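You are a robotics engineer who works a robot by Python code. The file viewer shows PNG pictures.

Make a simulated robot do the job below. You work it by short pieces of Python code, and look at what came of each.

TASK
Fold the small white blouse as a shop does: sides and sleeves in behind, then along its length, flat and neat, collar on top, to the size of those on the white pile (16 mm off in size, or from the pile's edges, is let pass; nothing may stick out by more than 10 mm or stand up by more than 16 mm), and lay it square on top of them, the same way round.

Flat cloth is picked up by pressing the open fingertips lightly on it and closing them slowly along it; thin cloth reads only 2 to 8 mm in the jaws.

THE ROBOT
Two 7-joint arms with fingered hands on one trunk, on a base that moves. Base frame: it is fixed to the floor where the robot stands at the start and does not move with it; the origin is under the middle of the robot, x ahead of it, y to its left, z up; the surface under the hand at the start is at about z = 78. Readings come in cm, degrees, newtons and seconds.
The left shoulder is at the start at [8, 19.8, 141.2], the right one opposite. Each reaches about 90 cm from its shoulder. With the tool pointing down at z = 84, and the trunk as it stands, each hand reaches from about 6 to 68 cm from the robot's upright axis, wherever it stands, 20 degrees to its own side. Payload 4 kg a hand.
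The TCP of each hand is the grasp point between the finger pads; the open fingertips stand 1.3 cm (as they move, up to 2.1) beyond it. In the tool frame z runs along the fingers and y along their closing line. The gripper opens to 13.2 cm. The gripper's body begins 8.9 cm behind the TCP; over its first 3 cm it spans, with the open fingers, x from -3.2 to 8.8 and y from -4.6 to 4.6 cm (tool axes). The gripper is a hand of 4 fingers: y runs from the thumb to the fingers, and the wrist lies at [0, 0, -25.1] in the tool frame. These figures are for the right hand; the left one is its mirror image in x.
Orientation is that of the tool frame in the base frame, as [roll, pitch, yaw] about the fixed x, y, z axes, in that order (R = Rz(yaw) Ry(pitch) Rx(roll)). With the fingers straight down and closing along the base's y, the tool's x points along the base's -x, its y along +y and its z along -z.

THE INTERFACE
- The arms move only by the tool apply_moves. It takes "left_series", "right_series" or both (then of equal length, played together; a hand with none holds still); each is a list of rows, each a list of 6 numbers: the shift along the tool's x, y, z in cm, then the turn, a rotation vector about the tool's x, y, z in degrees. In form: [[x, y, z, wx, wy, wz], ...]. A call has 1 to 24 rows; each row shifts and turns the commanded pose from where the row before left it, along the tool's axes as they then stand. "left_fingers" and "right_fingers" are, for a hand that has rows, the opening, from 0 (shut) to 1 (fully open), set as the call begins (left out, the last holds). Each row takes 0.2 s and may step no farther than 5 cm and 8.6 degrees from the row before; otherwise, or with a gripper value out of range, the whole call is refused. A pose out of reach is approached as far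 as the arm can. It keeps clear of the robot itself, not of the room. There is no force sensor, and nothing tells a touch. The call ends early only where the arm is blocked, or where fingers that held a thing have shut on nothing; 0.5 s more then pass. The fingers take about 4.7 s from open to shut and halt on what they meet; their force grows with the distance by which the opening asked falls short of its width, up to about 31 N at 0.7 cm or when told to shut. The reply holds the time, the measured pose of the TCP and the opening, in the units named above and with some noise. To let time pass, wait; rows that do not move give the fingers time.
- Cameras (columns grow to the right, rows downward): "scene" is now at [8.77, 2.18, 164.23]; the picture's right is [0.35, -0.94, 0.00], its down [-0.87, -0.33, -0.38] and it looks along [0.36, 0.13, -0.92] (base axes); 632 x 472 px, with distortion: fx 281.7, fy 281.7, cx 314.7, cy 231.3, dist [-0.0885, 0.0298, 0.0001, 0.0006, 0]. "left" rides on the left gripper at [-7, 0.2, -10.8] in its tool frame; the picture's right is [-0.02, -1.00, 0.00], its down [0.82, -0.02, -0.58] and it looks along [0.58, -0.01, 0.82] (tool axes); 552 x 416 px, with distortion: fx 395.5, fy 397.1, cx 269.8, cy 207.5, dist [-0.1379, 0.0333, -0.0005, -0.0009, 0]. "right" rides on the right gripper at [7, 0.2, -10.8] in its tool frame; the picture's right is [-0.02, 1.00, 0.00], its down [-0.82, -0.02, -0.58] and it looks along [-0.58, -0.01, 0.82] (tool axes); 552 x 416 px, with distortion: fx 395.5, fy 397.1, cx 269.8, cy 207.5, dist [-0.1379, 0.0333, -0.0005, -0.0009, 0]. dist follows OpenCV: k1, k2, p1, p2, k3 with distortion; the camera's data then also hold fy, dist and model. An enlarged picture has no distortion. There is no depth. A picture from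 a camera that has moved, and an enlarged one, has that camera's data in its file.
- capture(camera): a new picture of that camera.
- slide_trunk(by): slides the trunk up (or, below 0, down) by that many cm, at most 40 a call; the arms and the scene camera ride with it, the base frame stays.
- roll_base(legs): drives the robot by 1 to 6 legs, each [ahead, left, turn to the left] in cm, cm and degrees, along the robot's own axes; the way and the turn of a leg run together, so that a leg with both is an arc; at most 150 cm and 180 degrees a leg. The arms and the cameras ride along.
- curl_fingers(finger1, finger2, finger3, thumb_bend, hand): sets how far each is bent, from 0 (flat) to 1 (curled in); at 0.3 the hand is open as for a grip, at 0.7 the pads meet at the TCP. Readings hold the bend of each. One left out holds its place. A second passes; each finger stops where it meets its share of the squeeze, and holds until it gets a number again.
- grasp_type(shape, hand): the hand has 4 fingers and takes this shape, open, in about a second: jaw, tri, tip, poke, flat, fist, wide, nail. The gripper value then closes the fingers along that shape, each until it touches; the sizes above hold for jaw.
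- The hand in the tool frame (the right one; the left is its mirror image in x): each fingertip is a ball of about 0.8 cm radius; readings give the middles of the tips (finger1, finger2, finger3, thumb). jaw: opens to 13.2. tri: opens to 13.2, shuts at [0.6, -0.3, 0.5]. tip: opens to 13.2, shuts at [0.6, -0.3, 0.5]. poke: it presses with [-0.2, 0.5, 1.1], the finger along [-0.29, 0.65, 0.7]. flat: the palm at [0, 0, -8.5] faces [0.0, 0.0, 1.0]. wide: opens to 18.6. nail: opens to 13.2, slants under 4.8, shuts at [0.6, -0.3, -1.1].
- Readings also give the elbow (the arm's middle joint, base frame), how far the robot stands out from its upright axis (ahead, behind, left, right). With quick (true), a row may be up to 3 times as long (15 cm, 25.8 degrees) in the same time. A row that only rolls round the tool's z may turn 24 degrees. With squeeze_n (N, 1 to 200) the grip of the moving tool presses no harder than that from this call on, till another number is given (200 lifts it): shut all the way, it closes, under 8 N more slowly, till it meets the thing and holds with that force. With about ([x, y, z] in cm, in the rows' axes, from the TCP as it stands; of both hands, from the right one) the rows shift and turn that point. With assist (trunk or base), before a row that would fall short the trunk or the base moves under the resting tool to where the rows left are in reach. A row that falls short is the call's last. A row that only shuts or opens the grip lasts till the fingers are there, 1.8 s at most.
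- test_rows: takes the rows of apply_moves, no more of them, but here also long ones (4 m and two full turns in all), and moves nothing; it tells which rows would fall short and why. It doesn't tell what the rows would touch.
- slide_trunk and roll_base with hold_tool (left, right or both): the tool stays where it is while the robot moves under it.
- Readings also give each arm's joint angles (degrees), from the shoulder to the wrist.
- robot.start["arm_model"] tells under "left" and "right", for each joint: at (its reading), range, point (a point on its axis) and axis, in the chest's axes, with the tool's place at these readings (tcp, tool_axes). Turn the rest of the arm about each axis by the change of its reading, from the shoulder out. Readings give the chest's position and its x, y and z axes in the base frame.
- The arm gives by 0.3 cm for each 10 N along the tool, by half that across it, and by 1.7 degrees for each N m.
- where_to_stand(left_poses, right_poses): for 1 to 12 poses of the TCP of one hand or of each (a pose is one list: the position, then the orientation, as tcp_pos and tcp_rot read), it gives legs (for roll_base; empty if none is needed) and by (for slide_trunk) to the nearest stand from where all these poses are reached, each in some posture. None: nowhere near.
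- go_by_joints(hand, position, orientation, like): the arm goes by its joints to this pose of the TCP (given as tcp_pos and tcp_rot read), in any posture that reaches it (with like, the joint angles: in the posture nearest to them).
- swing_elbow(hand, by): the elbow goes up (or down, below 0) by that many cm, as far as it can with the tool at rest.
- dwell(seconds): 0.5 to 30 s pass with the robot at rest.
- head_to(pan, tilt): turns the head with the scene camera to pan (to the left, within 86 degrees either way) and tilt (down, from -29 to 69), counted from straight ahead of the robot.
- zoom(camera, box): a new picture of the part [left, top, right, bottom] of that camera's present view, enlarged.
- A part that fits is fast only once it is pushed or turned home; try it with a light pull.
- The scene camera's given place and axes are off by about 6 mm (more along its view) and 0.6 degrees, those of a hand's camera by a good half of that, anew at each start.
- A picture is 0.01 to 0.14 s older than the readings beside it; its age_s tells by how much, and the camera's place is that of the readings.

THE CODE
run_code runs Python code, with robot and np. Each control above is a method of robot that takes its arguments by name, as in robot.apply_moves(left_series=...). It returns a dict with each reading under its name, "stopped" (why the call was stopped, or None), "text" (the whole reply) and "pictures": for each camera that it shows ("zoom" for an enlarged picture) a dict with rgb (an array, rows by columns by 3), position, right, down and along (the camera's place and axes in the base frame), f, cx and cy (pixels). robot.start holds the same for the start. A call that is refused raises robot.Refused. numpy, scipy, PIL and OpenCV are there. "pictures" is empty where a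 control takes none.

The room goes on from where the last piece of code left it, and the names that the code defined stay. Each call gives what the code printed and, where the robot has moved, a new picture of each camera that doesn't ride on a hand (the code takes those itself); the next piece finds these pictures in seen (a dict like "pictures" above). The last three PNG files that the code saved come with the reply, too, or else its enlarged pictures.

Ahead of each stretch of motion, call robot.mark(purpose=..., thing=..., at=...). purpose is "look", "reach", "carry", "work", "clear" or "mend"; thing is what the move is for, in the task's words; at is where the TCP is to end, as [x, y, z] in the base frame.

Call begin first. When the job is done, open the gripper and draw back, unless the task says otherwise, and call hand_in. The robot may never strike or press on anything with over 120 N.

Request:
begin()

```text
The code runs in /workdir/runs/start0.
t: 0.0
left_tcp_pos: [38.11, 25.66, 97.88]
left_tcp_rot: [180.0, 0.0, -180.0]
left_grip_width: 13.19
left_shape: jaw
left_bend: [0.3, 0.3, 0.3, 0.3]
left_fingertips: [[-1.83, 7.41, 0.49], [1.81, 7.38, 0.51], [1.74, -7.37, 0.53], [-1.75, -7.38, 0.58]]
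left_joint angles: [11.1, -40.0, 70.1, 80.7, 56.9, -143.9, 135.8]
left_elbow: [8.7, 19.9, 115.6]
right_tcp_pos: [38.79, -2.29, 97.87]
right_tcp_rot: [180.0, -0.1, -180.0]
right_grip_width: 13.19
right_shape: jaw
right_bend: [0.3, 0.3, 0.3, 0.3]
right_fingertips: [[1.76, 7.42, 0.56], [-1.79, 7.4, 0.45], [-1.79, -7.43, 0.52], [1.81, -7.37, 0.53]]
right_joint angles: [-29.6, -30.9, 72.6, 67.2, 126.2, 139.9, 65.7]
right_elbow: [12.5, -17.2, 116.6]
trunk travel left (down, up): [-82.1, 1.9]
robot x, y, heading: [0.26, 0.04, 0.0]
stands out: [48.0, 28.0, 34.0, 32.0]
chest position: [0.16, 0.06, 141.15]
chest axes: [[1.0, 0.0, -0.0012], [0.0, 1.0, -0.0004], [0.0012, 0.0004, 1.0]]
head pan, tilt: [20.7, 67.6]
at 0 s; pictures: scene
```

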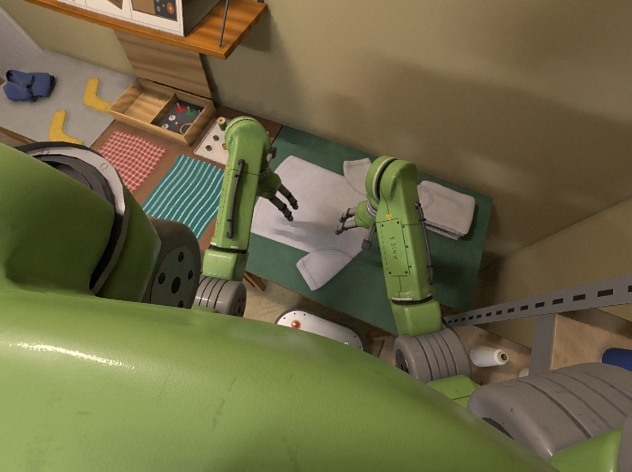

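```python
import numpy as np, cv2, json
from PIL import Image
print(robot.start.keys())
print({k:(v if k!='rgb' else v.shape) for k,v in robot.start['pictures']['scene'].items()})
print(robot.start['arm_model'])
z=robot.zoom(camera='scene',box=[230,110,500,320])
print(z['text'])
Image.fromarray(z['pictures']['zoom']['rgb']).save('z.png')
l=robot.capture(camera='left'); r=robot.capture(camera='right')
Image.fromarray(l['pictures']['left']['rgb']).save('l.png')
Image.fromarray(r['pictures']['right']['rgb']).save('r.png')
print({k:(v if k!='rgb' else v.shape) for k,v in l['pictures']['left'].items()})
print({k:(v if k!='rgb' else v.shape) for k,v in z['pictures']['zoom'].items()})
```

```text
dict_keys(['stopped', 'text', 't', 'left_tcp_pos', 'left_tcp_rot', 'left_grip_width', 'left_shape', 'left_bend', 'left_fingertips', 'left_joint angles', 'left_elbow', 'right_tcp_pos', 'right_tcp_rot', 'right_grip_width', 'right_shape', 'right_bend', 'right_fingertips', 'right_joint angles', 'right_elbow', 'trunk travel left (down, up)', 'robot x, y, heading', 'stands out', 'chest position', 'chest axes', 'head pan, tilt', 'pictures', 'arm_model'])
{'position': array([  8.77,   2.18, 164.23]), 'right': array([ 0.3531, -0.9356,  0.    ]), 'down': array([-0.8653, -0.3266, -0.3802]), 'along': array([ 0.3557,  0.1342, -0.9249]), 'f': 281.7, 'cx': 314.7, 'cy': 231.3, 'fy': 281.7, 'dist': array([-0.0885,  0.0298,  0.0001,  0.0006,  0.    ]), 'model': 'radial', 'age_s': 0.017, 'rgb': (472, 632, 3)}
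{'left': {'at': [11.06, -39.99, 70.13, 80.75, 56.92, -143.9, 135.83], 'range': [[-107.0, 107.0], [-66.0, 124.0], [-26.0, 95.0], [2.0, 147.0], [-164.0, 164.0], [-164.0, 164.0], [-172.0, 172.0]], 'point': [[7.82, 19.69, 10.04], [7.84, 19.69, 0.03], [-2.74, 17.63, -12.85], [8.61, 19.85, -25.55], [18.82, 21.85, -25.42], [37.84, 25.56, -18.0], [37.85, 25.56, -25.0]], 'axis': [[-0.0012, -0.0004, 1.0], [0.1918, -0.9814, -0.0002], [0.1918, -0.9814, -0.0002], [0.1918, -0.9814, -0.0002], [-0.9165, -0.1791, -0.3576], [-0.6224, -0.6033, 0.4987], [-0.002, -0.0005, 1.0]], 'slides': [False, False, False, False, False, False, False], 'tcp': [37.88, 25.57, -43.14], 'tool_axes': [[-1.0, 0.0005, -0.0019], [0.0005, 1.0, 0.0005], [0.002, 0.0005, -1.0]]}, 'right': {'at': [-29.58, -30.93, 72.64, 67.15, 126.16, 139.86, 65.69], 'range': [[-107.0, 107.0], [-66.0, 124.0], [-26.0, 95.0], [2.0, 147.0], [-164.0, 164.0], [-164.0, 164.0], [-172.0, 172.0]], 'point': [[7.82, -19.82, 10.02], [7.84, -19.81, 0.01], [0.34, -24.07, -14.4], [12.41, -17.22, -24.53], [21.46, -12.08, -24.77], [38.53, -2.4, -18.04], [38.54, -2.39, -25.04]], 'axis': [[0.0012, 0.0004, -1.0], [0.4936, -0.8697, 0.0002], [0.4936, -0.8697, 0.0002], [0.4936, -0.8697, 0.0002], [0.8226, 0.467, 0.3244], [0.3565, 0.7898, -0.4992], [0.0012, 0.0007, -1.0]], 'slides': [False, False, False, False, False, False, False], 'tcp': [38.56, -2.38, -43.17], 'tool_axes': [[-1.0, -0.0008, -0.0012], [-0.0008, 1.0, 0.0007], [0.0012, 0.0007, -1.0]]}}
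2.15 times; it has an f, cx and cy of its own
{'position': array([ 45.1 ,  25.77, 108.63]), 'right': array([ 2.500e-02, -9.997e-01,  7.000e-04]), 'down': array([-0.8164, -0.0201,  0.5772]), 'along': array([-0.5769, -0.015 , -0.8166]), 'f': 395.5, 'cx': 269.8, 'cy': 207.5, 'fy': 397.1, 'dist': array([-0.1379,  0.0333, -0.0005, -0.0009,  0.    ]), 'model': 'radial', 'age_s': 0.034, 'rgb': (416, 552, 3)}
{'position': array([  8.77,   2.18, 164.23]), 'right': array([ 0.3531, -0.9356,  0.    ]), 'down': array([-0.8653, -0.3266, -0.3802]), 'along': array([ 0.3557,  0.1342, -0.9249]), 'f': 606.4, 'cx': 200.5, 'cy': 273.4, 'age_s': 0.017, 'rgb': (472, 632, 3)}
at 0 s; pictures: z.png, l.png, r.png
```

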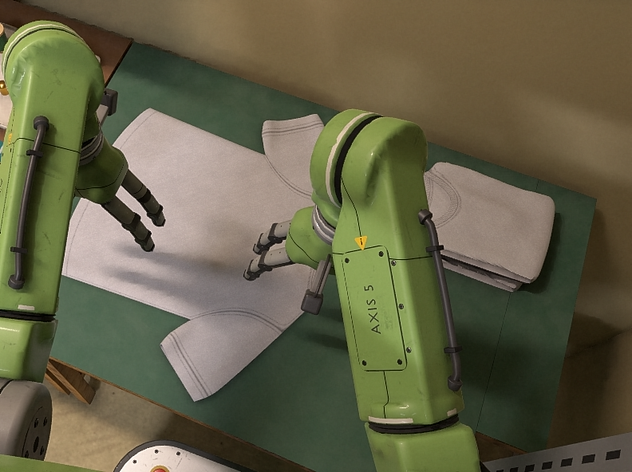

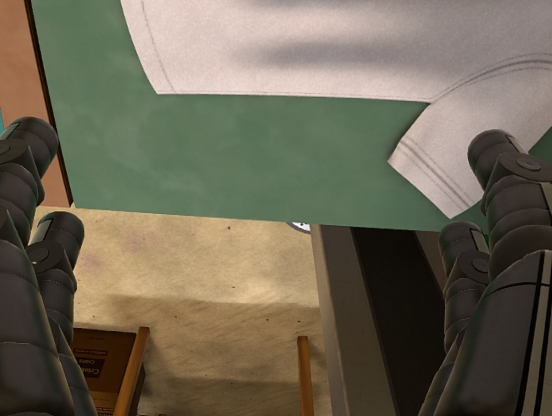

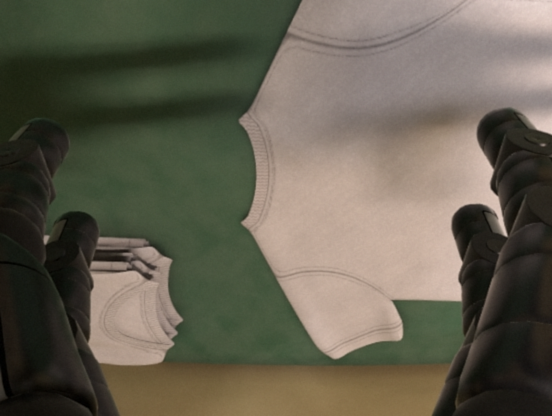

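```python
from scipy.spatial.transform import Rotation as Rot
def proj(p,P):
    P=np.asarray(P,float); d=P-p['position']
    x=d@p['right']; y=d@p['down']; zz=d@p['along']
    u=x/zz; v=y/zz
    if p.get('dist') is not None:
        k1,k2,p1,p2,k3=p['dist']; r2=u*u+v*v
        s=1+k1*r2+k2*r2*r2+k3*r2**3
        u,v=u*s+2*p1*u*v+p2*(r2+2*u*u), v*s+p1*(r2+2*v*v)+2*p2*u*v
    return np.stack([p['f']*u+p['cx'],p.get('fy',p['f'])*v+p['cy']],-1),zz
def ray(p,uv):
    K=np.array([[p['f'],0,p['cx']],[0,p.get('fy',p['f']),p['cy']],[0,0,1]])
    dist=p.get('dist'); 
    if dist is None: dist=np.zeros(5)
    n=cv2.undistortPointsIter(np.array([[uv]],float),K,np.array(dist,float),None,None,(cv2.TERM_CRITERIA_COUNT,50,0))[0,0]
    return p['along']+n[0]*p['right']+n[1]*p['down']
def unp(p,uv,z=78.0):
    d=ray(p,uv); return p['position']+d*(z-p['position'][2])/d[2]
def tri(obs):
    A=np.zeros((3,3));b=np.zeros(3)
    for p,uv in obs:
        d=ray(p,uv);d/=np.linalg.norm(d);M=np.eye(3)-np.outer(d,d);A+=M;b+=M@p['position']
    X=np.linalg.solve(A,b)
    return X,[np.round(proj(p,X)[0]-uv,1) for p,uv in obs]
def ortho(p,z=78.0,xr=(15,70),yr=(-40,45),s=12,grid=5,gain=1.0):
    xs=np.arange(xr[1],xr[0],-1/s); ys=np.arange(yr[1],yr[0],-1/s)
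    X,Y=np.meshgrid(xs,ys,indexing='ij')
    uv,zz=proj(p,np.stack([X,Y,np.full_like(X,z)],-1))
    uv[zz<=0]=-10
    im=cv2.remap(p['rgb'],uv[...,0].astype('f'),uv[...,1].astype('f'),cv2.INTER_CUBIC)
    im=np.clip(im*gain,0,255).astype('uint8')
    if grid:
        ov=im.copy()
        for x in range(int(np.ceil(xr[0]/grid))*grid,int(xr[1])+1,grid):
            r_=int(round((xr[1]-x)*s)); cv2.line(ov,(0,r_),(im.shape[1],r_),(255,255,0),1); cv2.putText(im,str(x),(2,r_-2),0,0.4,(255,255,0),1);cv2.putText(ov,str(x),(2,r_-2),0,0.4,(255,255,0),1)
        for y in range(int(np.ceil(yr[0]/grid))*grid,int(yr[1])+1,grid):
            c=int(round((yr[1]-y)*s)); cv2.line(ov,(c,0),(c,im.shape[0]),(255,255,0),1); cv2.putText(im,str(y),(c+2,12),0,0.4,(255,255,0),1);cv2.putText(ov,str(y),(c+2,12),0,0.4,(255,255,0),1)
        im=cv2.addWeighted(im,0.75,ov,0.25,0)
    return im
def save(im,n): Image.fromarray(im).save(n)
Z0=z['pictures']['zoom'];L0=l['pictures']['left'];R0=r['pictures']['right']
save(ortho(Z0),'a.png');save(ortho(L0),'b.png');save(ortho(R0),'c.png')
```

```text
at 0 s; pictures: a.png, b.png, c.png
```

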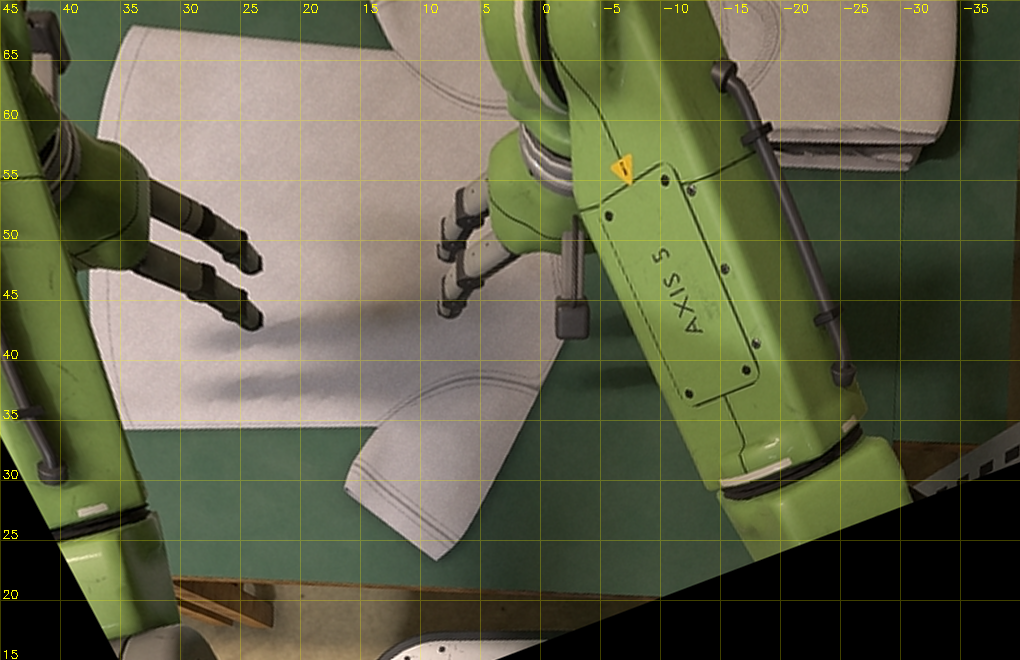

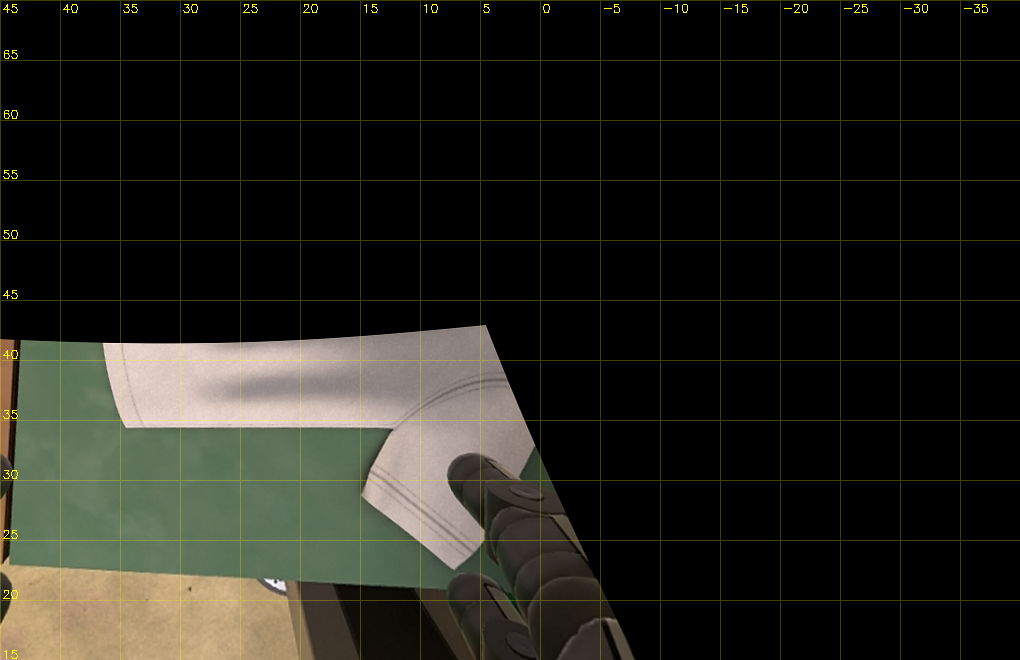

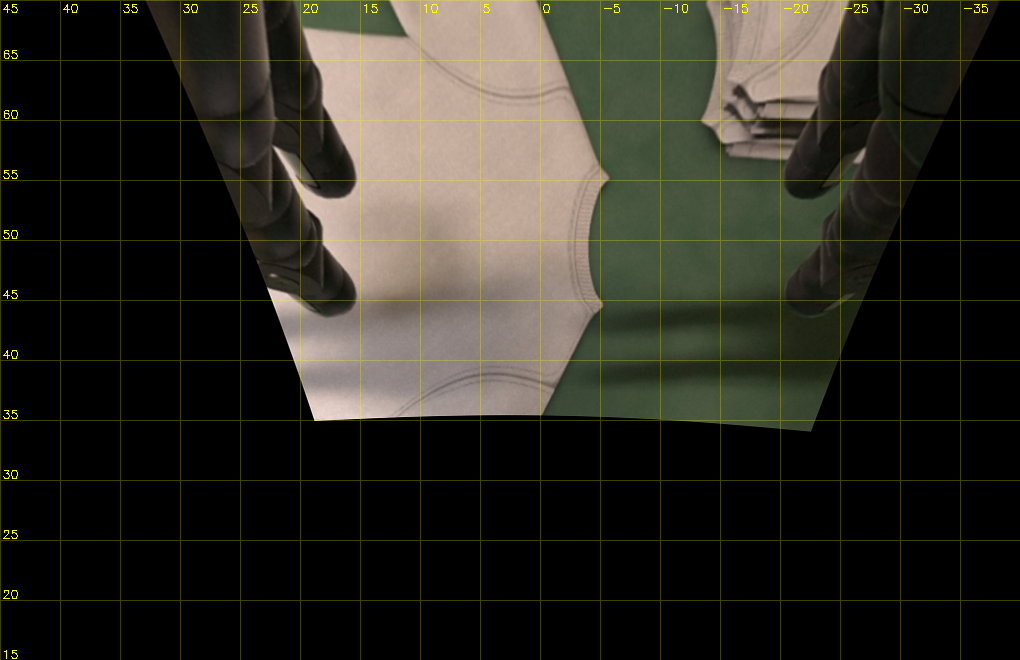

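```python
save(ortho(Z0,xr=(15,90)),'a.png')
z2=robot.zoom(camera='scene',box=[395,165,495,250])['pictures']['zoom']
save(z2['rgb'],'b.png')
z3=robot.zoom(camera='right',box=[60,220,230,380])['pictures']['zoom']
save(z3['rgb'],'c.png')
```

```text
at 0 s; pictures: a.png, b.png, c.png
```

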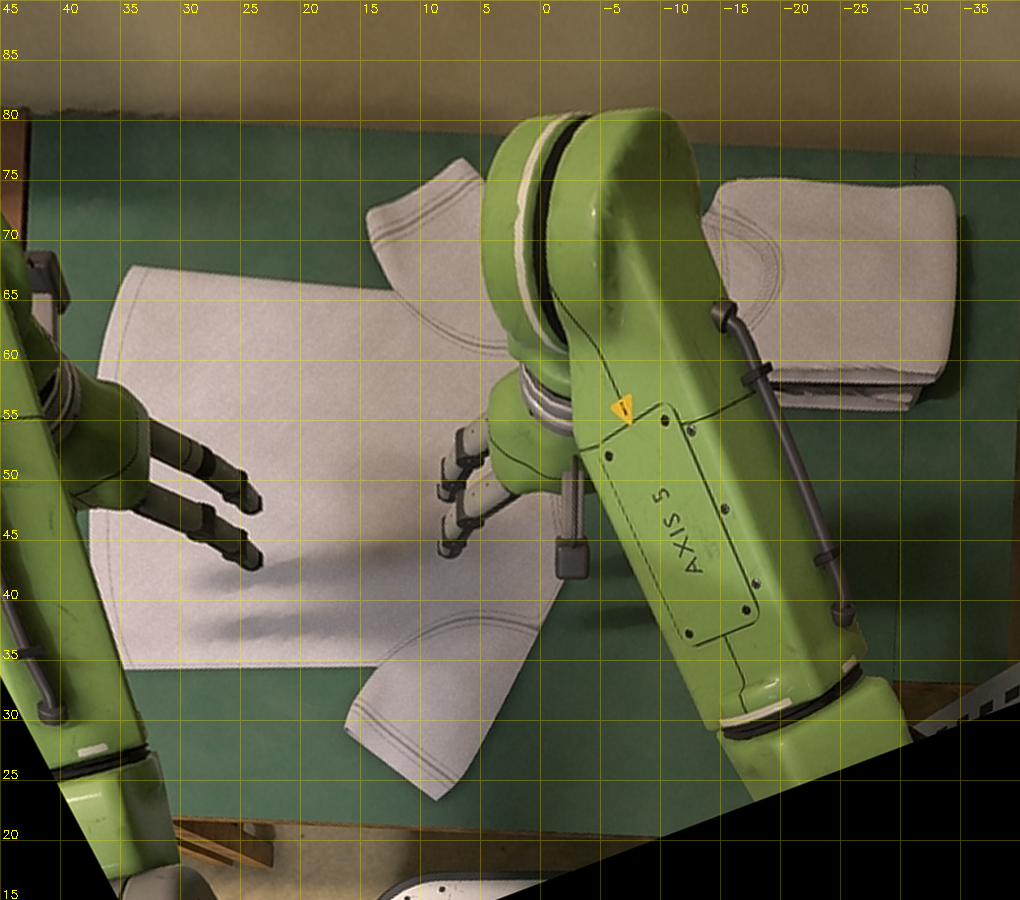

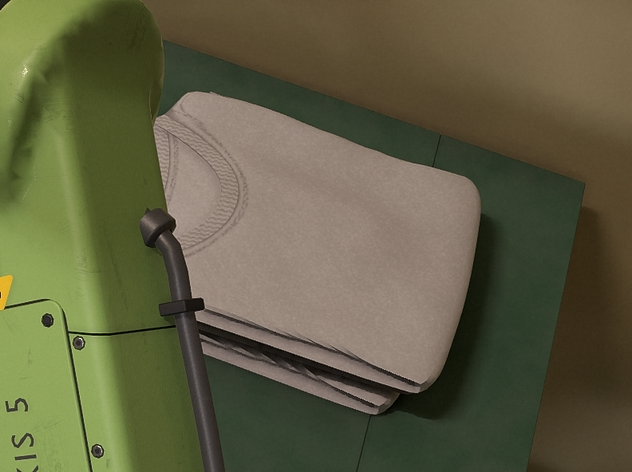

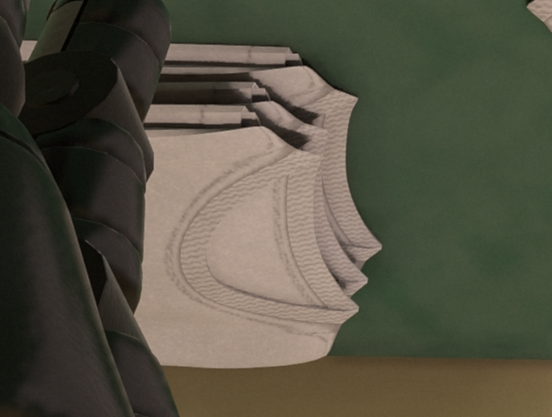

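```python
zc=robot.zoom(camera='right',box=[190,90,330,250])['pictures']['zoom']
save(zc['rgb'],'a.png')
for zz in [78,79,80,81,82,83,84]:
    a,b=unp(z3,(322,153),zz),unp(z3,(358,308),zz)
    c,d=unp(z3,(357,97),zz),unp(z3,(382,248),zz)
    print(zz,'top',a.round(1),b.round(1),np.linalg.norm(a-b).round(2),'bot',c.round(1),d.round(1),np.linalg.norm(c-d).round(2))
    print('   near edge',unp(z3,(200,130),zz).round(1),'far',unp(z3,(230,367),zz).round(1), 'scene', unp(z2,(250,323),zz).round(1),unp(z2,(300,122),zz).round(1),unp(z2,(472,290),zz).round(1))
print(tri([(z3,(166,255)),(z2,(250,203))]))
print(unp(R0,(238,121)),unp(R0,(241,224)))
z4=robot.zoom(camera='scene',box=[415,205,475,250])['pictures']['zoom']
save(z4['rgb'],'b.png')
z5=robot.zoom(camera='right',box=[90,225,190,300])['pictures']['zoom']
save(z5['rgb'],'c.png')
```

```text
78 top [ 63.3 -15.5  78. ] [ 74.7 -15.8  78. ] 11.4 bot [ 60.  -13.3  78. ] [ 70.  -13.8  78. ] 10.02
   near edge [ 61.8 -20.6  78. ] far [ 79.8 -23.7  78. ] scene [ 59.2 -22.3  78. ] [ 74.8 -22.5  78. ] [ 66.4 -35.   78. ]
79 top [ 62.3 -15.1  79. ] [ 73.3 -15.3  79. ] 11.03 bot [ 59.1 -13.   79. ] [ 68.7 -13.4  79. ] 9.69
   near edge [ 60.8 -20.   79. ] far [ 78.3 -23.   79. ] scene [ 58.6 -22.1  79. ] [ 74.1 -22.2  79. ] [ 65.7 -34.6  79. ]
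80 top [ 61.3 -14.6  80. ] [ 71.9 -14.9  80. ] 10.66 bot [ 58.1 -12.6  80. ] [ 67.5 -13.1  80. ] 9.37
   near edge [ 59.8 -19.4  80. ] far [ 76.7 -22.3  80. ] scene [ 58.  -21.8  80. ] [ 73.3 -22.   80. ] [ 65.1 -34.1  80. ]
81 top [ 60.3 -14.2  81. ] [ 70.5 -14.5  81. ] 10.29 bot [ 57.2 -12.3  81. ] [ 66.2 -12.7  81. ] 9.04
   near edge [ 58.8 -18.8  81. ] far [ 75.2 -21.6  81. ] scene [ 57.5 -21.5  81. ] [ 72.5 -21.7  81. ] [ 64.4 -33.7  81. ]
82 top [ 59.2 -13.8  82. ] [ 69.1 -14.   82. ] 9.92 bot [ 56.3 -11.9  82. ] [ 65.  -12.3  82. ] 8.71
   near edge [ 57.9 -18.2  82. ] far [ 73.6 -20.9  82. ] scene [ 56.9 -21.2  82. ] [ 71.8 -21.4  82. ] [ 63.7 -33.3  82. ]
83 top [ 58.2 -13.4  83. ] [ 67.7 -13.6  83. ] 9.54 bot [ 55.4 -11.5  83. ] [ 63.8 -11.9  83. ] 8.39
   near edge [ 56.9 -17.6  83. ] far [ 72.  -20.2  83. ] scene [ 56.3 -20.9  83. ] [ 71.  -21.1  83. ] [ 63.1 -32.8  83. ]
84 top [ 57.2 -12.9  84. ] [ 66.3 -13.2  84. ] 9.17 bot [ 54.5 -11.2  84. ] [ 62.5 -11.6  84. ] 8.06
   near edge [ 55.9 -17.1  84. ] far [ 70.5 -19.5  84. ] scene [ 55.7 -20.6  84. ] [ 70.2 -20.8  84. ] [ 62.4 -32.4  84. ]
(array([ 62.63659331, -19.38789919,  84.57061549]), [array([14.8,  9.8]), array([6.4, 9.8])])
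[44.67270564 -5.25346933 78.        ] [55.39919466 -5.70480268 78.        ]
at 0 s; pictures: a.png, b.png, c.png
```

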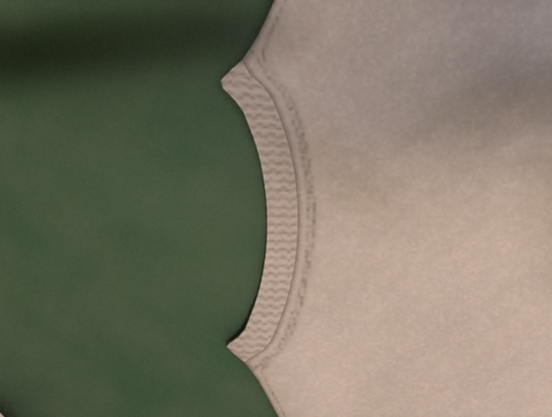

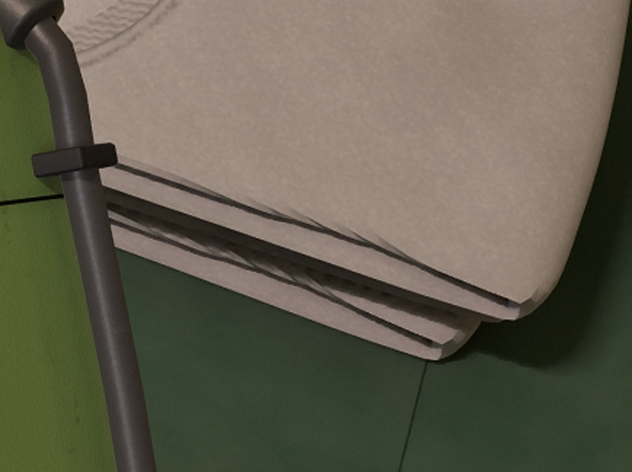

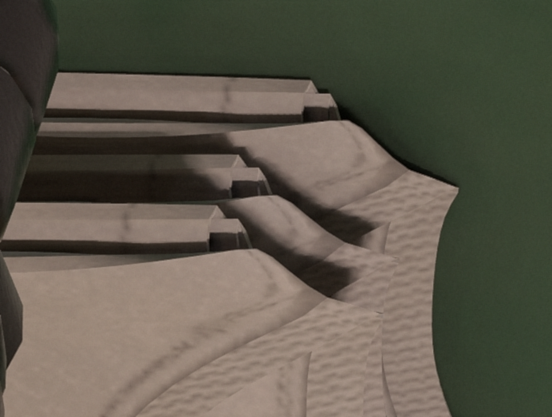

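```python
save(robot.zoom(camera='scene',box=[200,230,420,395])['pictures']['zoom']['rgb'],'a.png')
save(robot.zoom(camera='scene',box=[400,220,632,420])['pictures']['zoom']['rgb'],'b.png')
save(robot.zoom(camera='scene',box=[120,0,380,200])['pictures']['zoom']['rgb'],'c.png')
S0=robot.start['pictures']['scene']
for nm,uv,zs in [('base front',(320,318),[15,25,35]),('leg',(263,289),[0,20]),('rack',(447,320),[0,40,78]),('rack top',(632,290),[100,140,160]),('shelf corner',(226,56),[100,110,120,130]),('shelf wall',(268,6),[100,110,120,130]),('table corner',(492,197),[78])]:
    print(nm,[unp(S0,uv,z_).round(1) for z_ in zs])
print(robot.where_to_stand(left_poses=[[36,31,79.5,180,0,90],[65.5,31,79.5,180,0,90]],right_poses=[[27,10,79.5,180,0,-90],[72,9,79.5,180,0,-90]])['text'])
```

```text
base front [array([22.2,  4.3, 15. ]), array([21.3,  4.2, 25. ]), array([20.4,  4.1, 35. ])]
leg [array([27.1, 41.4,  0. ]), array([24.9, 36.6, 20. ])]
rack [array([ 47.4, -64. ,   0. ]), array([ 38. , -47.9,  40. ]), array([ 29. , -32.6,  78. ])]
rack top [array([ 46.2, -65.5, 100. ]), array([ 22.9, -23.4, 140. ]), array([ 11.2,  -2.3, 160. ])]
shelf corner [array([ 84.5,  63.9, 100. ]), array([ 72.7,  54.3, 110. ]), array([ 60.9,  44.7, 120. ]), array([ 49.1,  35.1, 130. ])]
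shelf wall [array([117.3,  63. , 100. ]), array([100.4,  53.5, 110. ]), array([ 83.5,  44. , 120. ]), array([ 66.6,  34.6, 130. ])]
table corner [array([ 77. , -40.4,  78. ])]
legs: [[15.0, 7.5, 0.0], [0.0, 0.0, 15.0]]
by: -20.0
at 0 s; pictures: scene, a.png, b.png, c.png
```

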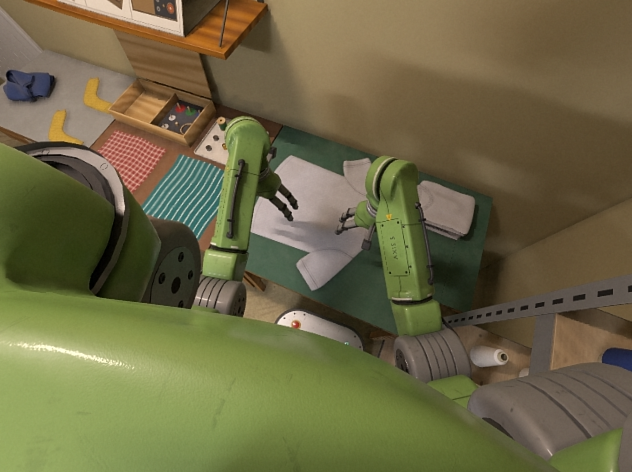

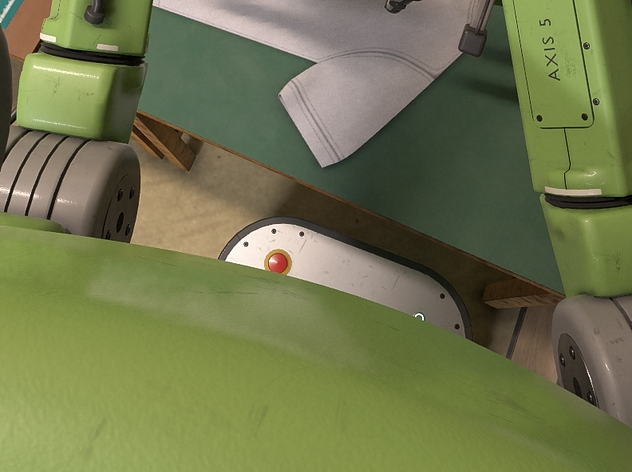

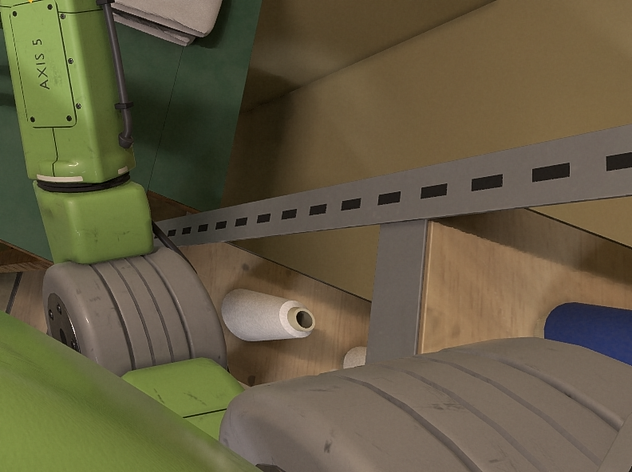

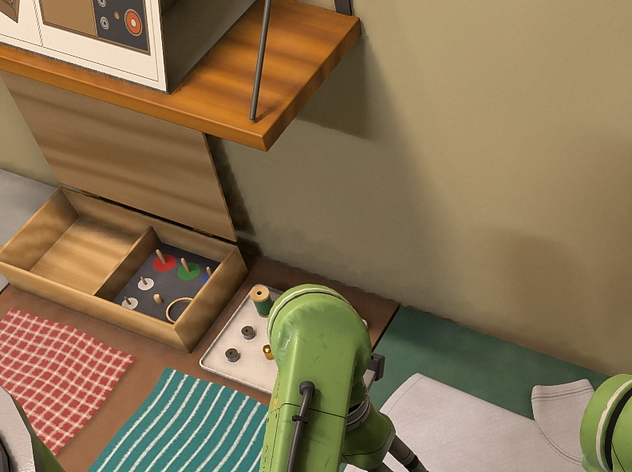

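```python
from scipy.optimize import least_squares
AM=robot.start['arm_model']
def fk(hand,q,chest=np.array([0.16,0.06,141.15]),head=0.0,pts=False):
    m=AM[hand]; R=np.eye(3); t=np.zeros(3); out=[]
    for i in range(7):
        a=np.array(m['axis'][i]);a=a/np.linalg.norm(a);p=np.array(m['point'][i])
        out.append(R@p+t)
        Ri=Rot.from_rotvec(a*np.radians(q[i]-m['at'][i])).as_matrix()
        t=R@(p-Ri@p)+t; R=R@Ri
    H=Rot.from_euler('z',head,degrees=True).as_matrix()
    P=H@(R@np.array(m['tcp'])+t)+chest; RR=H@R@np.array(m['tool_axes']).T
    if pts: return P,RR,np.array(out)@H.T+chest
    return P,RR
def ik(hand,P,R,q0,chest,head=0.0,w=0.003):
    lo,hi=np.array(AM[hand]['range']).T
    q0=np.clip(q0,lo+1.1,hi-1.1)
    def f(q):
        p,r_=fk(hand,q,chest,head)
        return np.r_[p-P,Rot.from_matrix(r_@R.T).as_rotvec()*30,w*(q-q0)]
    s=least_squares(f,q0,bounds=(lo+1,hi-1))
    return s.x,np.linalg.norm(s.fun[:6])
def Rd(yaw,tilt=0,tdir=0):
    # fingers down; tool x points along azimuth yaw; then fingers lean by tilt toward azimuth tdir
    c,s=np.cos(np.radians(yaw)),np.sin(np.radians(yaw))
    x=np.array([c,s,0]);zz=np.array([0,0,-1.]);R=np.stack([x,np.cross(zz,x),zz],1)
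    d=np.array([np.cos(np.radians(tdir)),np.sin(np.radians(tdir)),0]); ax=np.cross(zz,d)
    return Rot.from_rotvec(ax*np.radians(tilt)).as_matrix()@R
np.set_printoptions(suppress=True,linewidth=160,precision=2)
qL=np.array(AM['left']['at']);qR=np.array(AM['right']['at'])
for ch in [(0,0,141),(0,0,128),(10,12,125)]:
  ch=np.array(ch,float);print('chest',ch)
  for hand,q,yaw,ps in [('left',qL,90,[(36,31,0,0),(49,31,40,180),(65,31,0,0),(51,31,40,0)]),('left',qL,-90,[(36,31,0,0),(49,31,40,180),(65,31,0,0),(51,31,40,0)]),('right',qR,-90,[(27,10,0,0),(52,10,0,0),(72,9,0,0),(48,9,0,0)])]:
    q=q.copy()
    for a in np.linspace(0,1,5): q,e=ik(hand,np.array([ps[0][0],ps[0][1],85]),Rd(180+a*(((yaw-180+180)%360)-180)),q,ch)
    for x,y,tl,td in ps:
        q,e=ik(hand,np.array([x,y,79.5]),Rd(yaw,tl,td),q,ch); print(hand,yaw,(x,y,tl),q.round(0),round(e,2))
```

```text
chest [  0.   0. 141.]
left 90 (36, 31, 0) [  22.  -22.   32.   78.   34. -106.   12.] 0.0
left 90 (49, 31, 40) [  11.   54.  -12.   19.   31. -114.   28.] 5.69
left 90 (65, 31, 0) [ 11.  57. -12.  19.  20. -71.   8.] 3.29
left 90 (51, 31, 40) [ 23.  -4.  -6.  90.  34. -53. -19.] 0.0
left -90 (36, 31, 0) [ 26. -41.  94.   9.  23. -73. 171.] 2.13
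left -90 (49, 31, 40) [ 20.  69. -25.   3.  22. -85. 171.] 13.73
left -90 (65, 31, 0) [ 15.  67. -17.   3.  22. -55. 171.] 5.65
left -90 (51, 31, 40) [ 29.  51. -25.   3. 114. -31.  57.] 11.42
right -90 (27, 10, 0) [-57. -20.  50.  52. 150.  98.  27.] 0.0
right -90 (52, 10, 0) [-34.  48.  -2.  20. 158.  77.  12.] 0.03
right -90 (72, 9, 0) [-24.  60. -12.  19. 162.  65.   7.] 11.93
right -90 (48, 9, 0) [-36.  71. -25.   3. 163.  60.  21.] 1.63
chest [  0.   0. 128.]
left 90 (36, 31, 0) [  22.  -23.   35.   99.   58. -145.   36.] 0.0
left 90 (49, 31, 40) [  11.   63.  -12.   19.   47. -140.   43.] 0.51
left 90 (65, 31, 0) [  11.   52.   -6.   43.   35. -109.   24.] 0.0
left 90 (51, 31, 40) [ 23.  -7.  -1. 114.  39. -81.  -1.] 0.0
left -90 (36, 31, 0) [ 33. -61.  94.  54.  36. -99. 171.] 6.21
left -90 (49, 31, 40) [  21.   78.  -25.    3.   27. -101.  171.] 15.76
left -90 (65, 31, 0) [ 16.  84. -25.   3.  28. -70. 171.] 6.35
left -90 (51, 31, 40) [ 34.  67. -25.   3.  73. -50. 107.] 20.28
right -90 (27, 10, 0) [-57. -32.  73.  58. 138. 123.  15.] 0.0
right -90 (52, 10, 0) [-34.  21.  41.  28. 144. 111.  -2.] 0.0
right -90 (72, 9, 0) [-24.  70. -12.  19. 157.  81.   1.] 7.46
right -90 (48, 9, 0) [-36.  83. -25.   3. 157.  82.  12.] 6.78
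chest [ 10.  12. 125.]
left 90 (36, 31, 0) [  -2.  -48.   39.  121.   59. -146.   61.] 0.0
left 90 (49, 31, 40) [  -1.    1.   75.    3.   74. -163.   74.] 0.97
left 90 (65, 31, 0) [  -1.   -0.   63.   36.   42. -122.   43.] 0.0
left 90 (51, 31, 40) [ -2. -57.  46. 108.  16. -67.  21.] 0.0
left -90 (36, 31, 0) [  40.  -65.   34.  127.   47. -110.  171.] 10.59
left -90 (49, 31, 40) [  19.  -25.   94.    3.   36. -112.  171.] 23.52
left -90 (65, 31, 0) [ 13. -18.  94.   3.  38. -82. 171.] 13.89
left -90 (51, 31, 40) [ 14. -65.  55.  99.  34. -58. 171.] 4.1
right -90 (27, 10, 0) [-63. -58.  59. 105. 129. 135.  12.] 0.0
right -90 (52, 10, 0) [-28. -19.  61.  66. 128. 137. -24.] 0.0
right -90 (72, 9, 0) [-17.  35.  25.  34. 142. 115. -21.] 0.01
right -90 (48, 9, 0) [-29. -26.  57.  78. 124. 143. -27.] 0.0
at 0 s; pictures: none, as the robot has not moved
```

```python
from scipy.spatial.transform import Slerp
def meas(res,h): return np.array(res[h+'_tcp_pos'],float),Rot.from_euler('xyz',res[h+'_tcp_rot'],degrees=True).as_matrix()
cmd={h:meas(robot.start,h) for h in ('left','right')}
last=robot.start
def sync(res,hands=('left','right')):
    global last
    last=res
    for h in hands: cmd[h]=meas(res,h)
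def torows(h,poses):
    P,R=cmd[h]; rows=[]
    for p,r_ in poses:
        rows.append([float(v) for v in np.r_[R.T@(np.array(p)-P),np.degrees(Rot.from_matrix(R.T@r_).as_rotvec())]])
        P,R=np.array(p,float),r_
    return rows
def ease(n): 
    t=np.arange(1,n+1)/n; return 0.5*t+0.5*(1-np.cos(np.pi*t))/2
def line(a,b,n,bump=0.0,e=True):
    s=Slerp([0,1],Rot.from_matrix([a[1],b[1]])); ts=np.clip(ease(n) if e else np.arange(1,n+1)/n,0,1)
    return [(np.array(a[0])*(1-t)+np.array(b[0])*t+np.array([0,0,bump*np.sin(np.pi*t)]),s(t).as_matrix()) for t in ts]
def report(res,hands=('left','right')):
    for h in hands:
        p,r_=meas(res,h)
        print(h,'pos',p,'d',p-cmd[h][0],'drot',np.degrees(Rot.from_matrix(r_@cmd[h][1].T).as_rotvec()).round(1),'w',res[h+'_grip_width'],'tips',np.array(res[h+'_fingertips'])[:,1:].ravel(),'q',np.round(res[h+'_joint angles']))
    print('t',res['t'],'stopped',res['stopped'],'chest',res['chest position'])
def go(L=None,R=None,lf=None,rf=None,quiet=False,**kw):
    global last
    n=len(L if L is not None else R)
    for i in range(0,n,24):
        a=dict(kw)
        if L is not None:
            a['left_series']=torows('left',L[i:i+24])
            if lf is not None and i==0: a['left_fingers']=float(lf)
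        if R is not None:
            a['right_series']=torows('right',R[i:i+24])
            if rf is not None and i==0: a['right_fingers']=float(rf)
        res=robot.apply_moves(**a); last=res
        if L is not None: cmd['left']=(np.array(L[i:i+24][-1][0],float),L[i:i+24][-1][1])
        if R is not None: cmd['right']=(np.array(R[i:i+24][-1][0],float),R[i:i+24][-1][1])
        if res['stopped']:
            print('STOPPED',res['stopped']);print(res['text']);break
    if not quiet: report(res,[h for h,v in (('left',L),('right',R)) if v is not None])
    return res
def test(L=None,R=None):
    a={}
    if L is not None:a['left_series']=torows('left',L)
    if R is not None:a['right_series']=torows('right',R)
    print(robot.test_rows(**a)['text'])
def cap(c): return robot.capture(camera=c)['pictures'][c]
def zoomw(cam,pic,xr,yr,z=78.5):
    uv,_=proj(pic,np.array([[x,y,z] for x in xr for y in yr]))
    H,W=pic['rgb'].shape[:2]
    b=[int(max(0,uv[:,0].min())),int(max(0,uv[:,1].min())),int(min(W,uv[:,0].max())),int(min(H,uv[:,1].max()))]
    return robot.zoom(camera=cam,box=b)['pictures']['zoom']
robot.mark(purpose='reach',thing='near side and sleeve of the white blouse',at=[31,8,85])
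res=robot.slide_trunk(by=-9); sync(res); report(res)
L1=cap('left');R1=cap('right');S1=cap('scene')
Lp=line(cmd['left'],([36.1,31.2,85],Rd(89)),15); Rp=line(cmd['right'],([31,8,85],Rd(-91)),15)
test(Lp,Rp)
res=go(Lp,Rp,lf=3.5/13.2,rf=3.5/13.2)
L2=cap('left');R2=cap('right');S2=cap('scene')
save(L2['rgb'],'a.png');save(R2['rgb'],'b.png')
Z2=zoomw('scene',S2,(20,80),(-38,42)); save(ortho(Z2,xr=(15,85)),'c.png')
```

```text
left pos [38.07 25.67 88.96] d [0. 0. 0.] drot [0. 0. 0.] w 13.19 tips [ 7.41  0.49  7.38  0.51 -7.37  0.53 -7.38  0.58] q [  11.  -39.   69.   81.   57. -144.  136.]
right pos [38.76 -2.28 88.92] d [0. 0. 0.] drot [0. 0. 0.] w 13.19 tips [ 7.42  0.56  7.4   0.45 -7.43  0.52 -7.37  0.53] q [-30. -31.  72.  68. 126. 140.  66.]
t 1.6 stopped None chest [0.14, 0.05, 132.37]
every row is in reach
left fingertips at the last pose, as now bent (base frame): [[43.4, 29.2, 84.5], [43.5, 32.8, 84.5], [28.7, 33.1, 84.5], [28.6, 29.5, 84.5]]
right fingertips at the last pose, as now bent (base frame): [[23.5, 6.3, 84.5], [23.6, 9.9, 84.5], [38.4, 9.6, 84.5], [38.3, 6.0, 84.5]]
STOPPED stopped in row 4 (right hand): the arm was blocked; the commanded pose is now the measured one
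t: 2.9
left_tcp_pos: [37.92, 26.38, 88.39]
left_tcp_rot: [-179.8, 0.0, 168.8]
left_grip_width: 7.35
left_shape: jaw
left_bend: [0.51, 0.51, 0.51, 0.44]
left_fingertips: [[-1.81, 3.91, 0.57], [1.75, 3.89, 0.57], [1.75, -3.93, 0.39], [-1.66, -4.67, 0.63]]
left_joint angles: [12.4, -38.2, 66.5, 82.6, 57.1, -144.0, 123.4]
left_elbow: [8.7, 19.9, 106.1]
right_tcp_pos: [37.94, -0.95, 88.45]
right_tcp_rot: [-179.7, -0.2, -169.1]
right_grip_width: 7.4
right_shape: jaw
right_bend: [0.51, 0.51, 0.51, 0.44]
right_fingertips: [[1.91, 3.92, 0.58], [-1.76, 3.98, 0.57], [-1.83, -3.81, 0.64], [1.76, -4.67, 0.58]]
right_joint angles: [-32.2, -30.9, 72.2, 66.6, 127.1, 138.3, 58.5]
right_elbow: [12.4, -17.0, 107.7]
left joints allow a turn about the tool's z of: [310.0, -20.0]
right joints allow a turn about the tool's z of: [130.0, -240.0]
trunk travel left (down, up): [-73.3, 10.7]
robot x, y, heading: [0.26, 0.04, 0.0]
stands out: [47.0, 28.0, 34.0, 32.0]
chest position: [0.14, 0.16, 132.36]
chest axes: [[1.0, 0.0, -0.001], [0.0, 1.0, -0.0012], [0.001, 0.0012, 1.0]]
head pan, tilt: [20.7, 67.6]
stopped in row 4 (right hand): the arm was blocked; the commanded pose is now the measured one
left pos [37.92 26.38 88.39] d [ 1.82 -4.82  3.39] drot [-0.1  0.2 79.8] w 7.35 tips [ 3.91  0.57  3.89  0.57 -3.93  0.39 -4.67  0.63] q [  12.  -38.   66.   83.   57. -144.  123.]
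right pos [37.94 -0.95 88.45] d [ 6.94 -8.95  3.45] drot [ -0.4  -0.1 -78.1] w 7.4 tips [ 3.92  0.58  3.98  0.57 -3.81  0.64 -4.67  0.58] q [-32. -31.  72.  67. 127. 138.  58.]
t 2.9 stopped stopped in row 4 (right hand): the arm was blocked; the commanded pose is now the measured one chest [0.14, 0.16, 132.36]
at 3 s; pictures: scene, a.png, b.png, c.png
```

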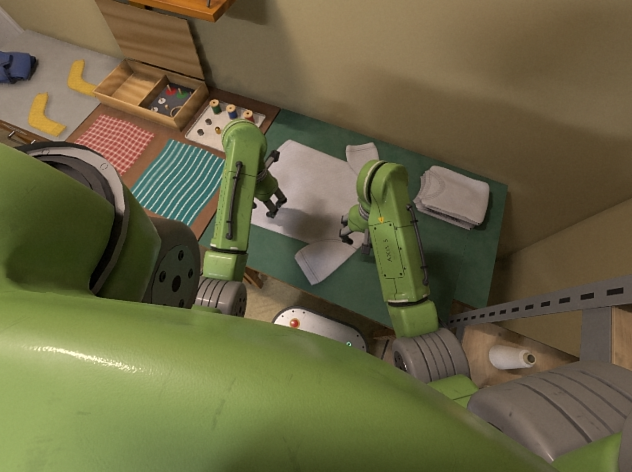

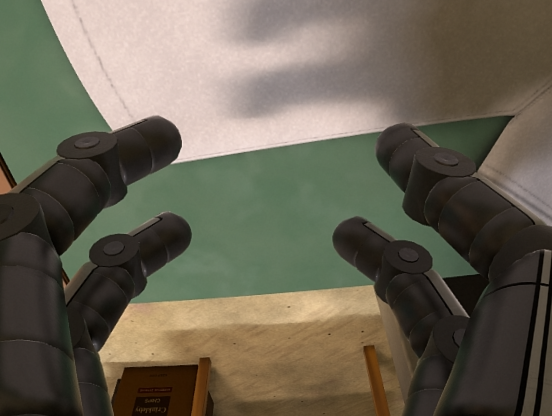

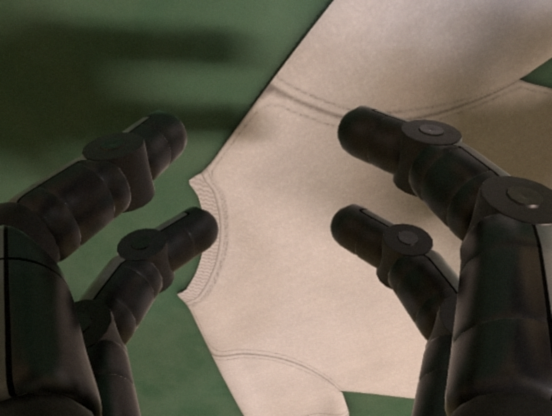

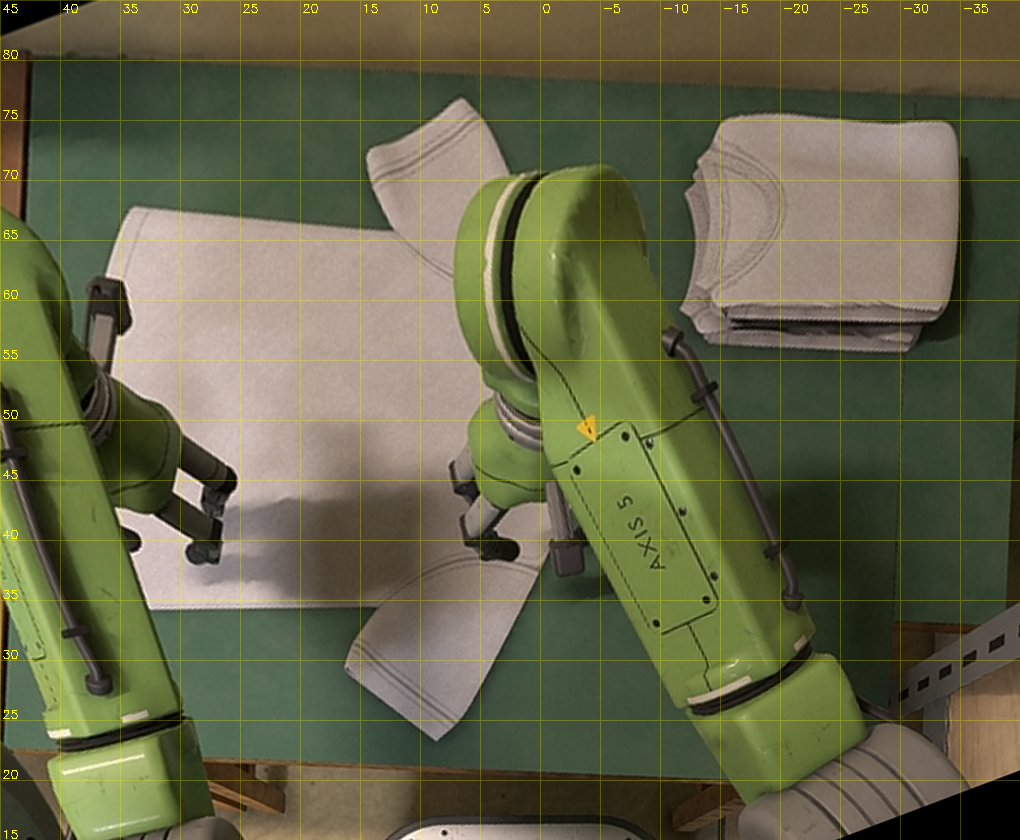

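```python
sync(res)
def crop(p,b,s=4): 
    im=p['rgb'][b[1]:b[3],b[0]:b[2]]; return cv2.resize(im,None,fx=s,fy=s,interpolation=cv2.INTER_CUBIC)
save(crop(S0,[380,240,632,472]),'a.png');save(crop(S1,[380,240,632,472]),'b.png')
save(robot.zoom(camera='scene',box=[380,260,632,472])['pictures']['zoom']['rgb'],'c.png')
print(S0['position'],S1['position'],S2['position'])
print(fk('right',res['right_joint angles'],np.array(res['chest position']),pts=True)[2])
```

```text
[  8.77   2.18 164.23] [  8.74   2.17 155.46] [  8.76   2.3  155.45]
[[  7.96 -19.66 142.38]
 [  7.98 -19.65 132.37]
 [  0.69 -24.24 117.96]
 [ 12.37 -16.89 107.73]
 [ 21.17 -11.34 107.31]
 [ 37.88  -0.84 113.71]
 [ 37.88  -0.85 106.71]]
at 3 s; pictures: a.png, b.png, c.png
```

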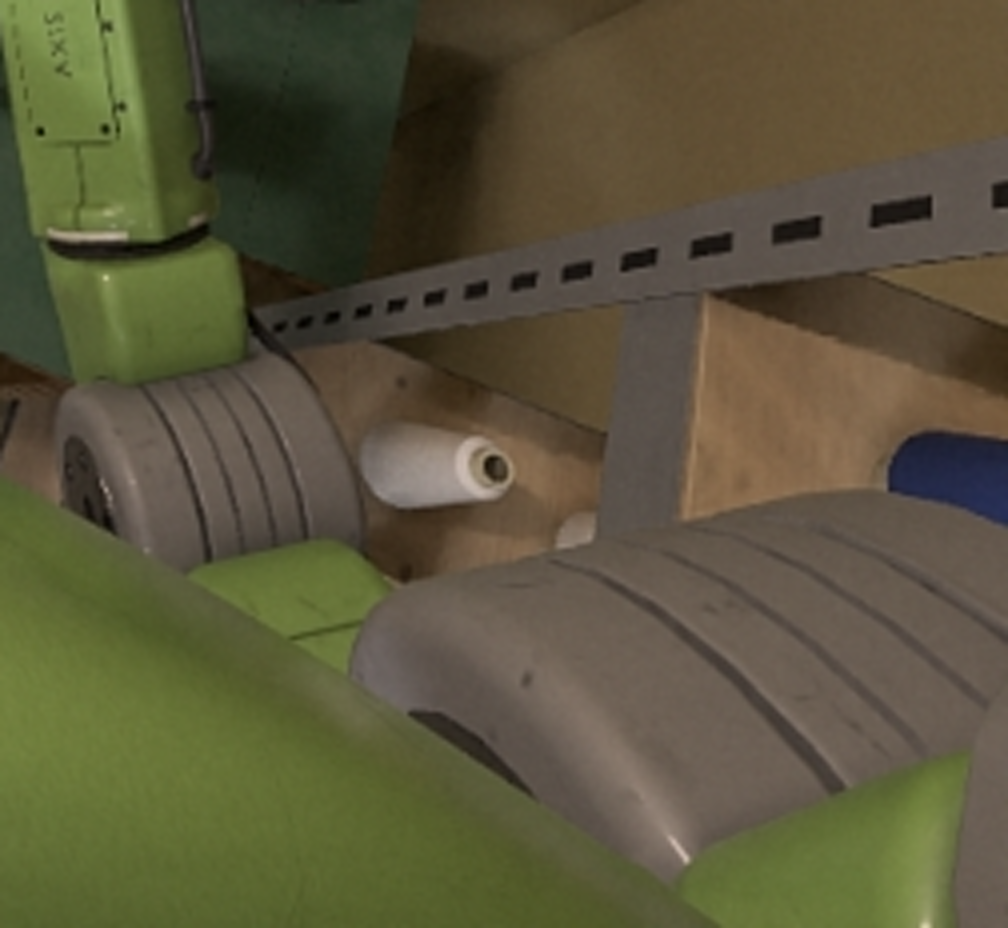

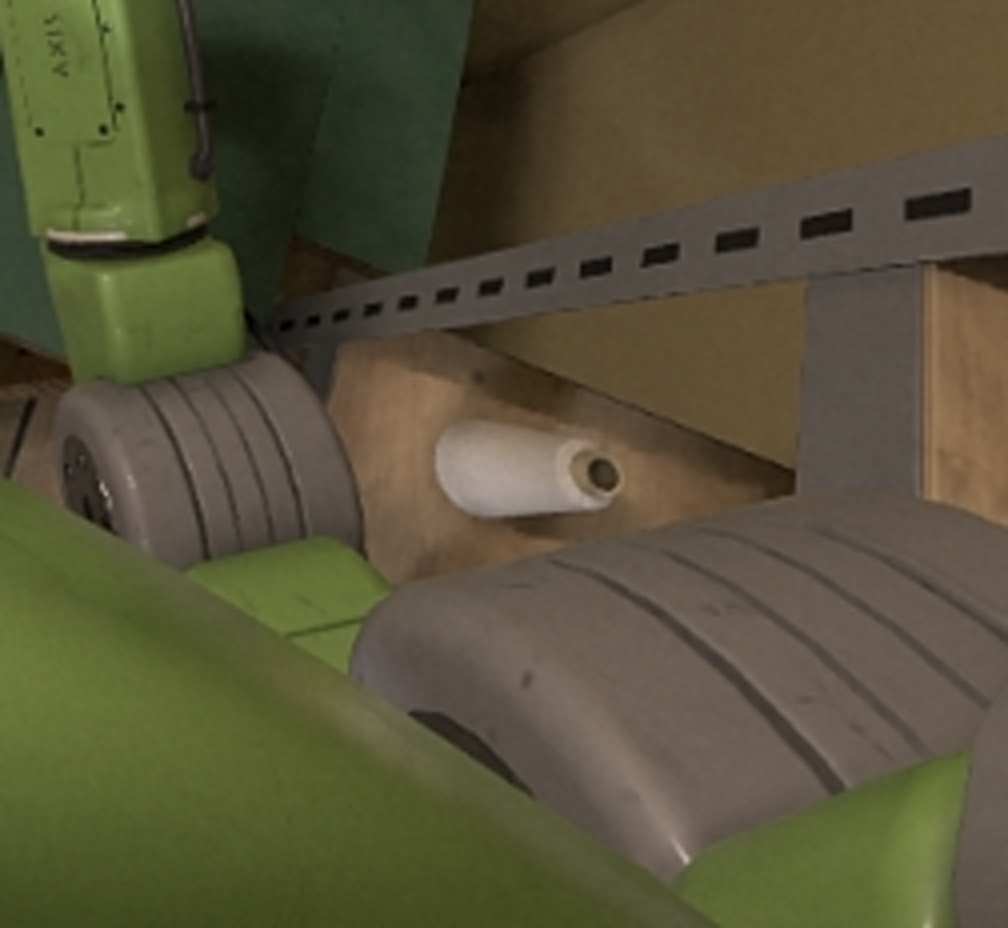

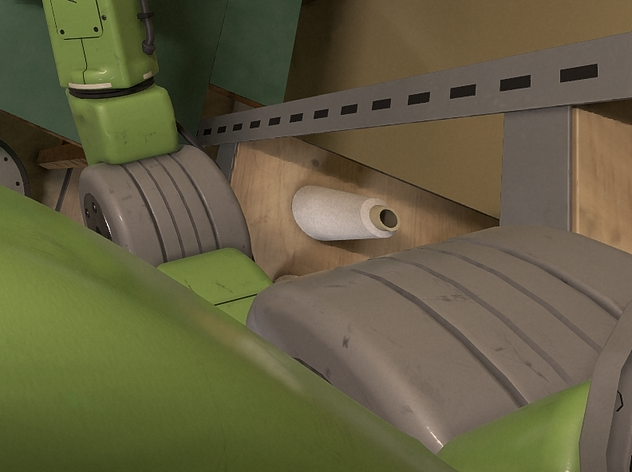

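```python
def c2(u,v): return np.array([380+(u+.5)/4-.5,240+(v+.5)/4-.5])
for nm,a,b in [('shelf top corner',(703,293),(922,264)),('shelf bottom corner',(623,306),(808,280)),('cone top',(491,467),(600,473)),('knot',(402,383),(478,377))]:
    print(nm,tri([(S0,c2(*a)),(S1,c2(*b))]))
X,_=tri([(S0,c2(703,293)),(S1,c2(922,264))])
print(unp(S0,c2(682,515),X[2]),unp(S1,c2(920,495),X[2]))
print(unp(S1,c2(800,490),X[2]-4))
# table corner check
print(unp(S2,(508,185)),unp(S0,(492,197)))
```

```text
shelf top corner (array([ 26.  , -31.98, 120.37]), [array([0.1, 0.1]), array([-0.1, -0.2])])
shelf bottom corner (array([ 25.36, -30.81, 117.64]), [array([0. , 0.1]), array([-0. , -0.1])])
cone top (array([ 20.92, -38.82,  96.94]), [array([0. , 0.1]), array([-0. , -0.1])])
knot (array([ 26.79, -40.15,  83.49]), [array([0., 0.]), array([-0., -0.])])
[ 17.44 -31.65 120.37] [ 18.72 -31.65 120.37]
[ 18.61 -31.73 116.37]
[ 76.83 -40.75  78.  ] [ 77.02 -40.39  78.  ]
at 3 s; pictures: none, as the robot has not moved
```

```python
robot.mark(purpose='look',thing='free room to the left of the robot',at=[37.9,-1,88.5])
res=robot.head_to(pan=75,tilt=45); sync(res)
SL=cap('scene')
```

```text
at 6 s; pictures: scene
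```

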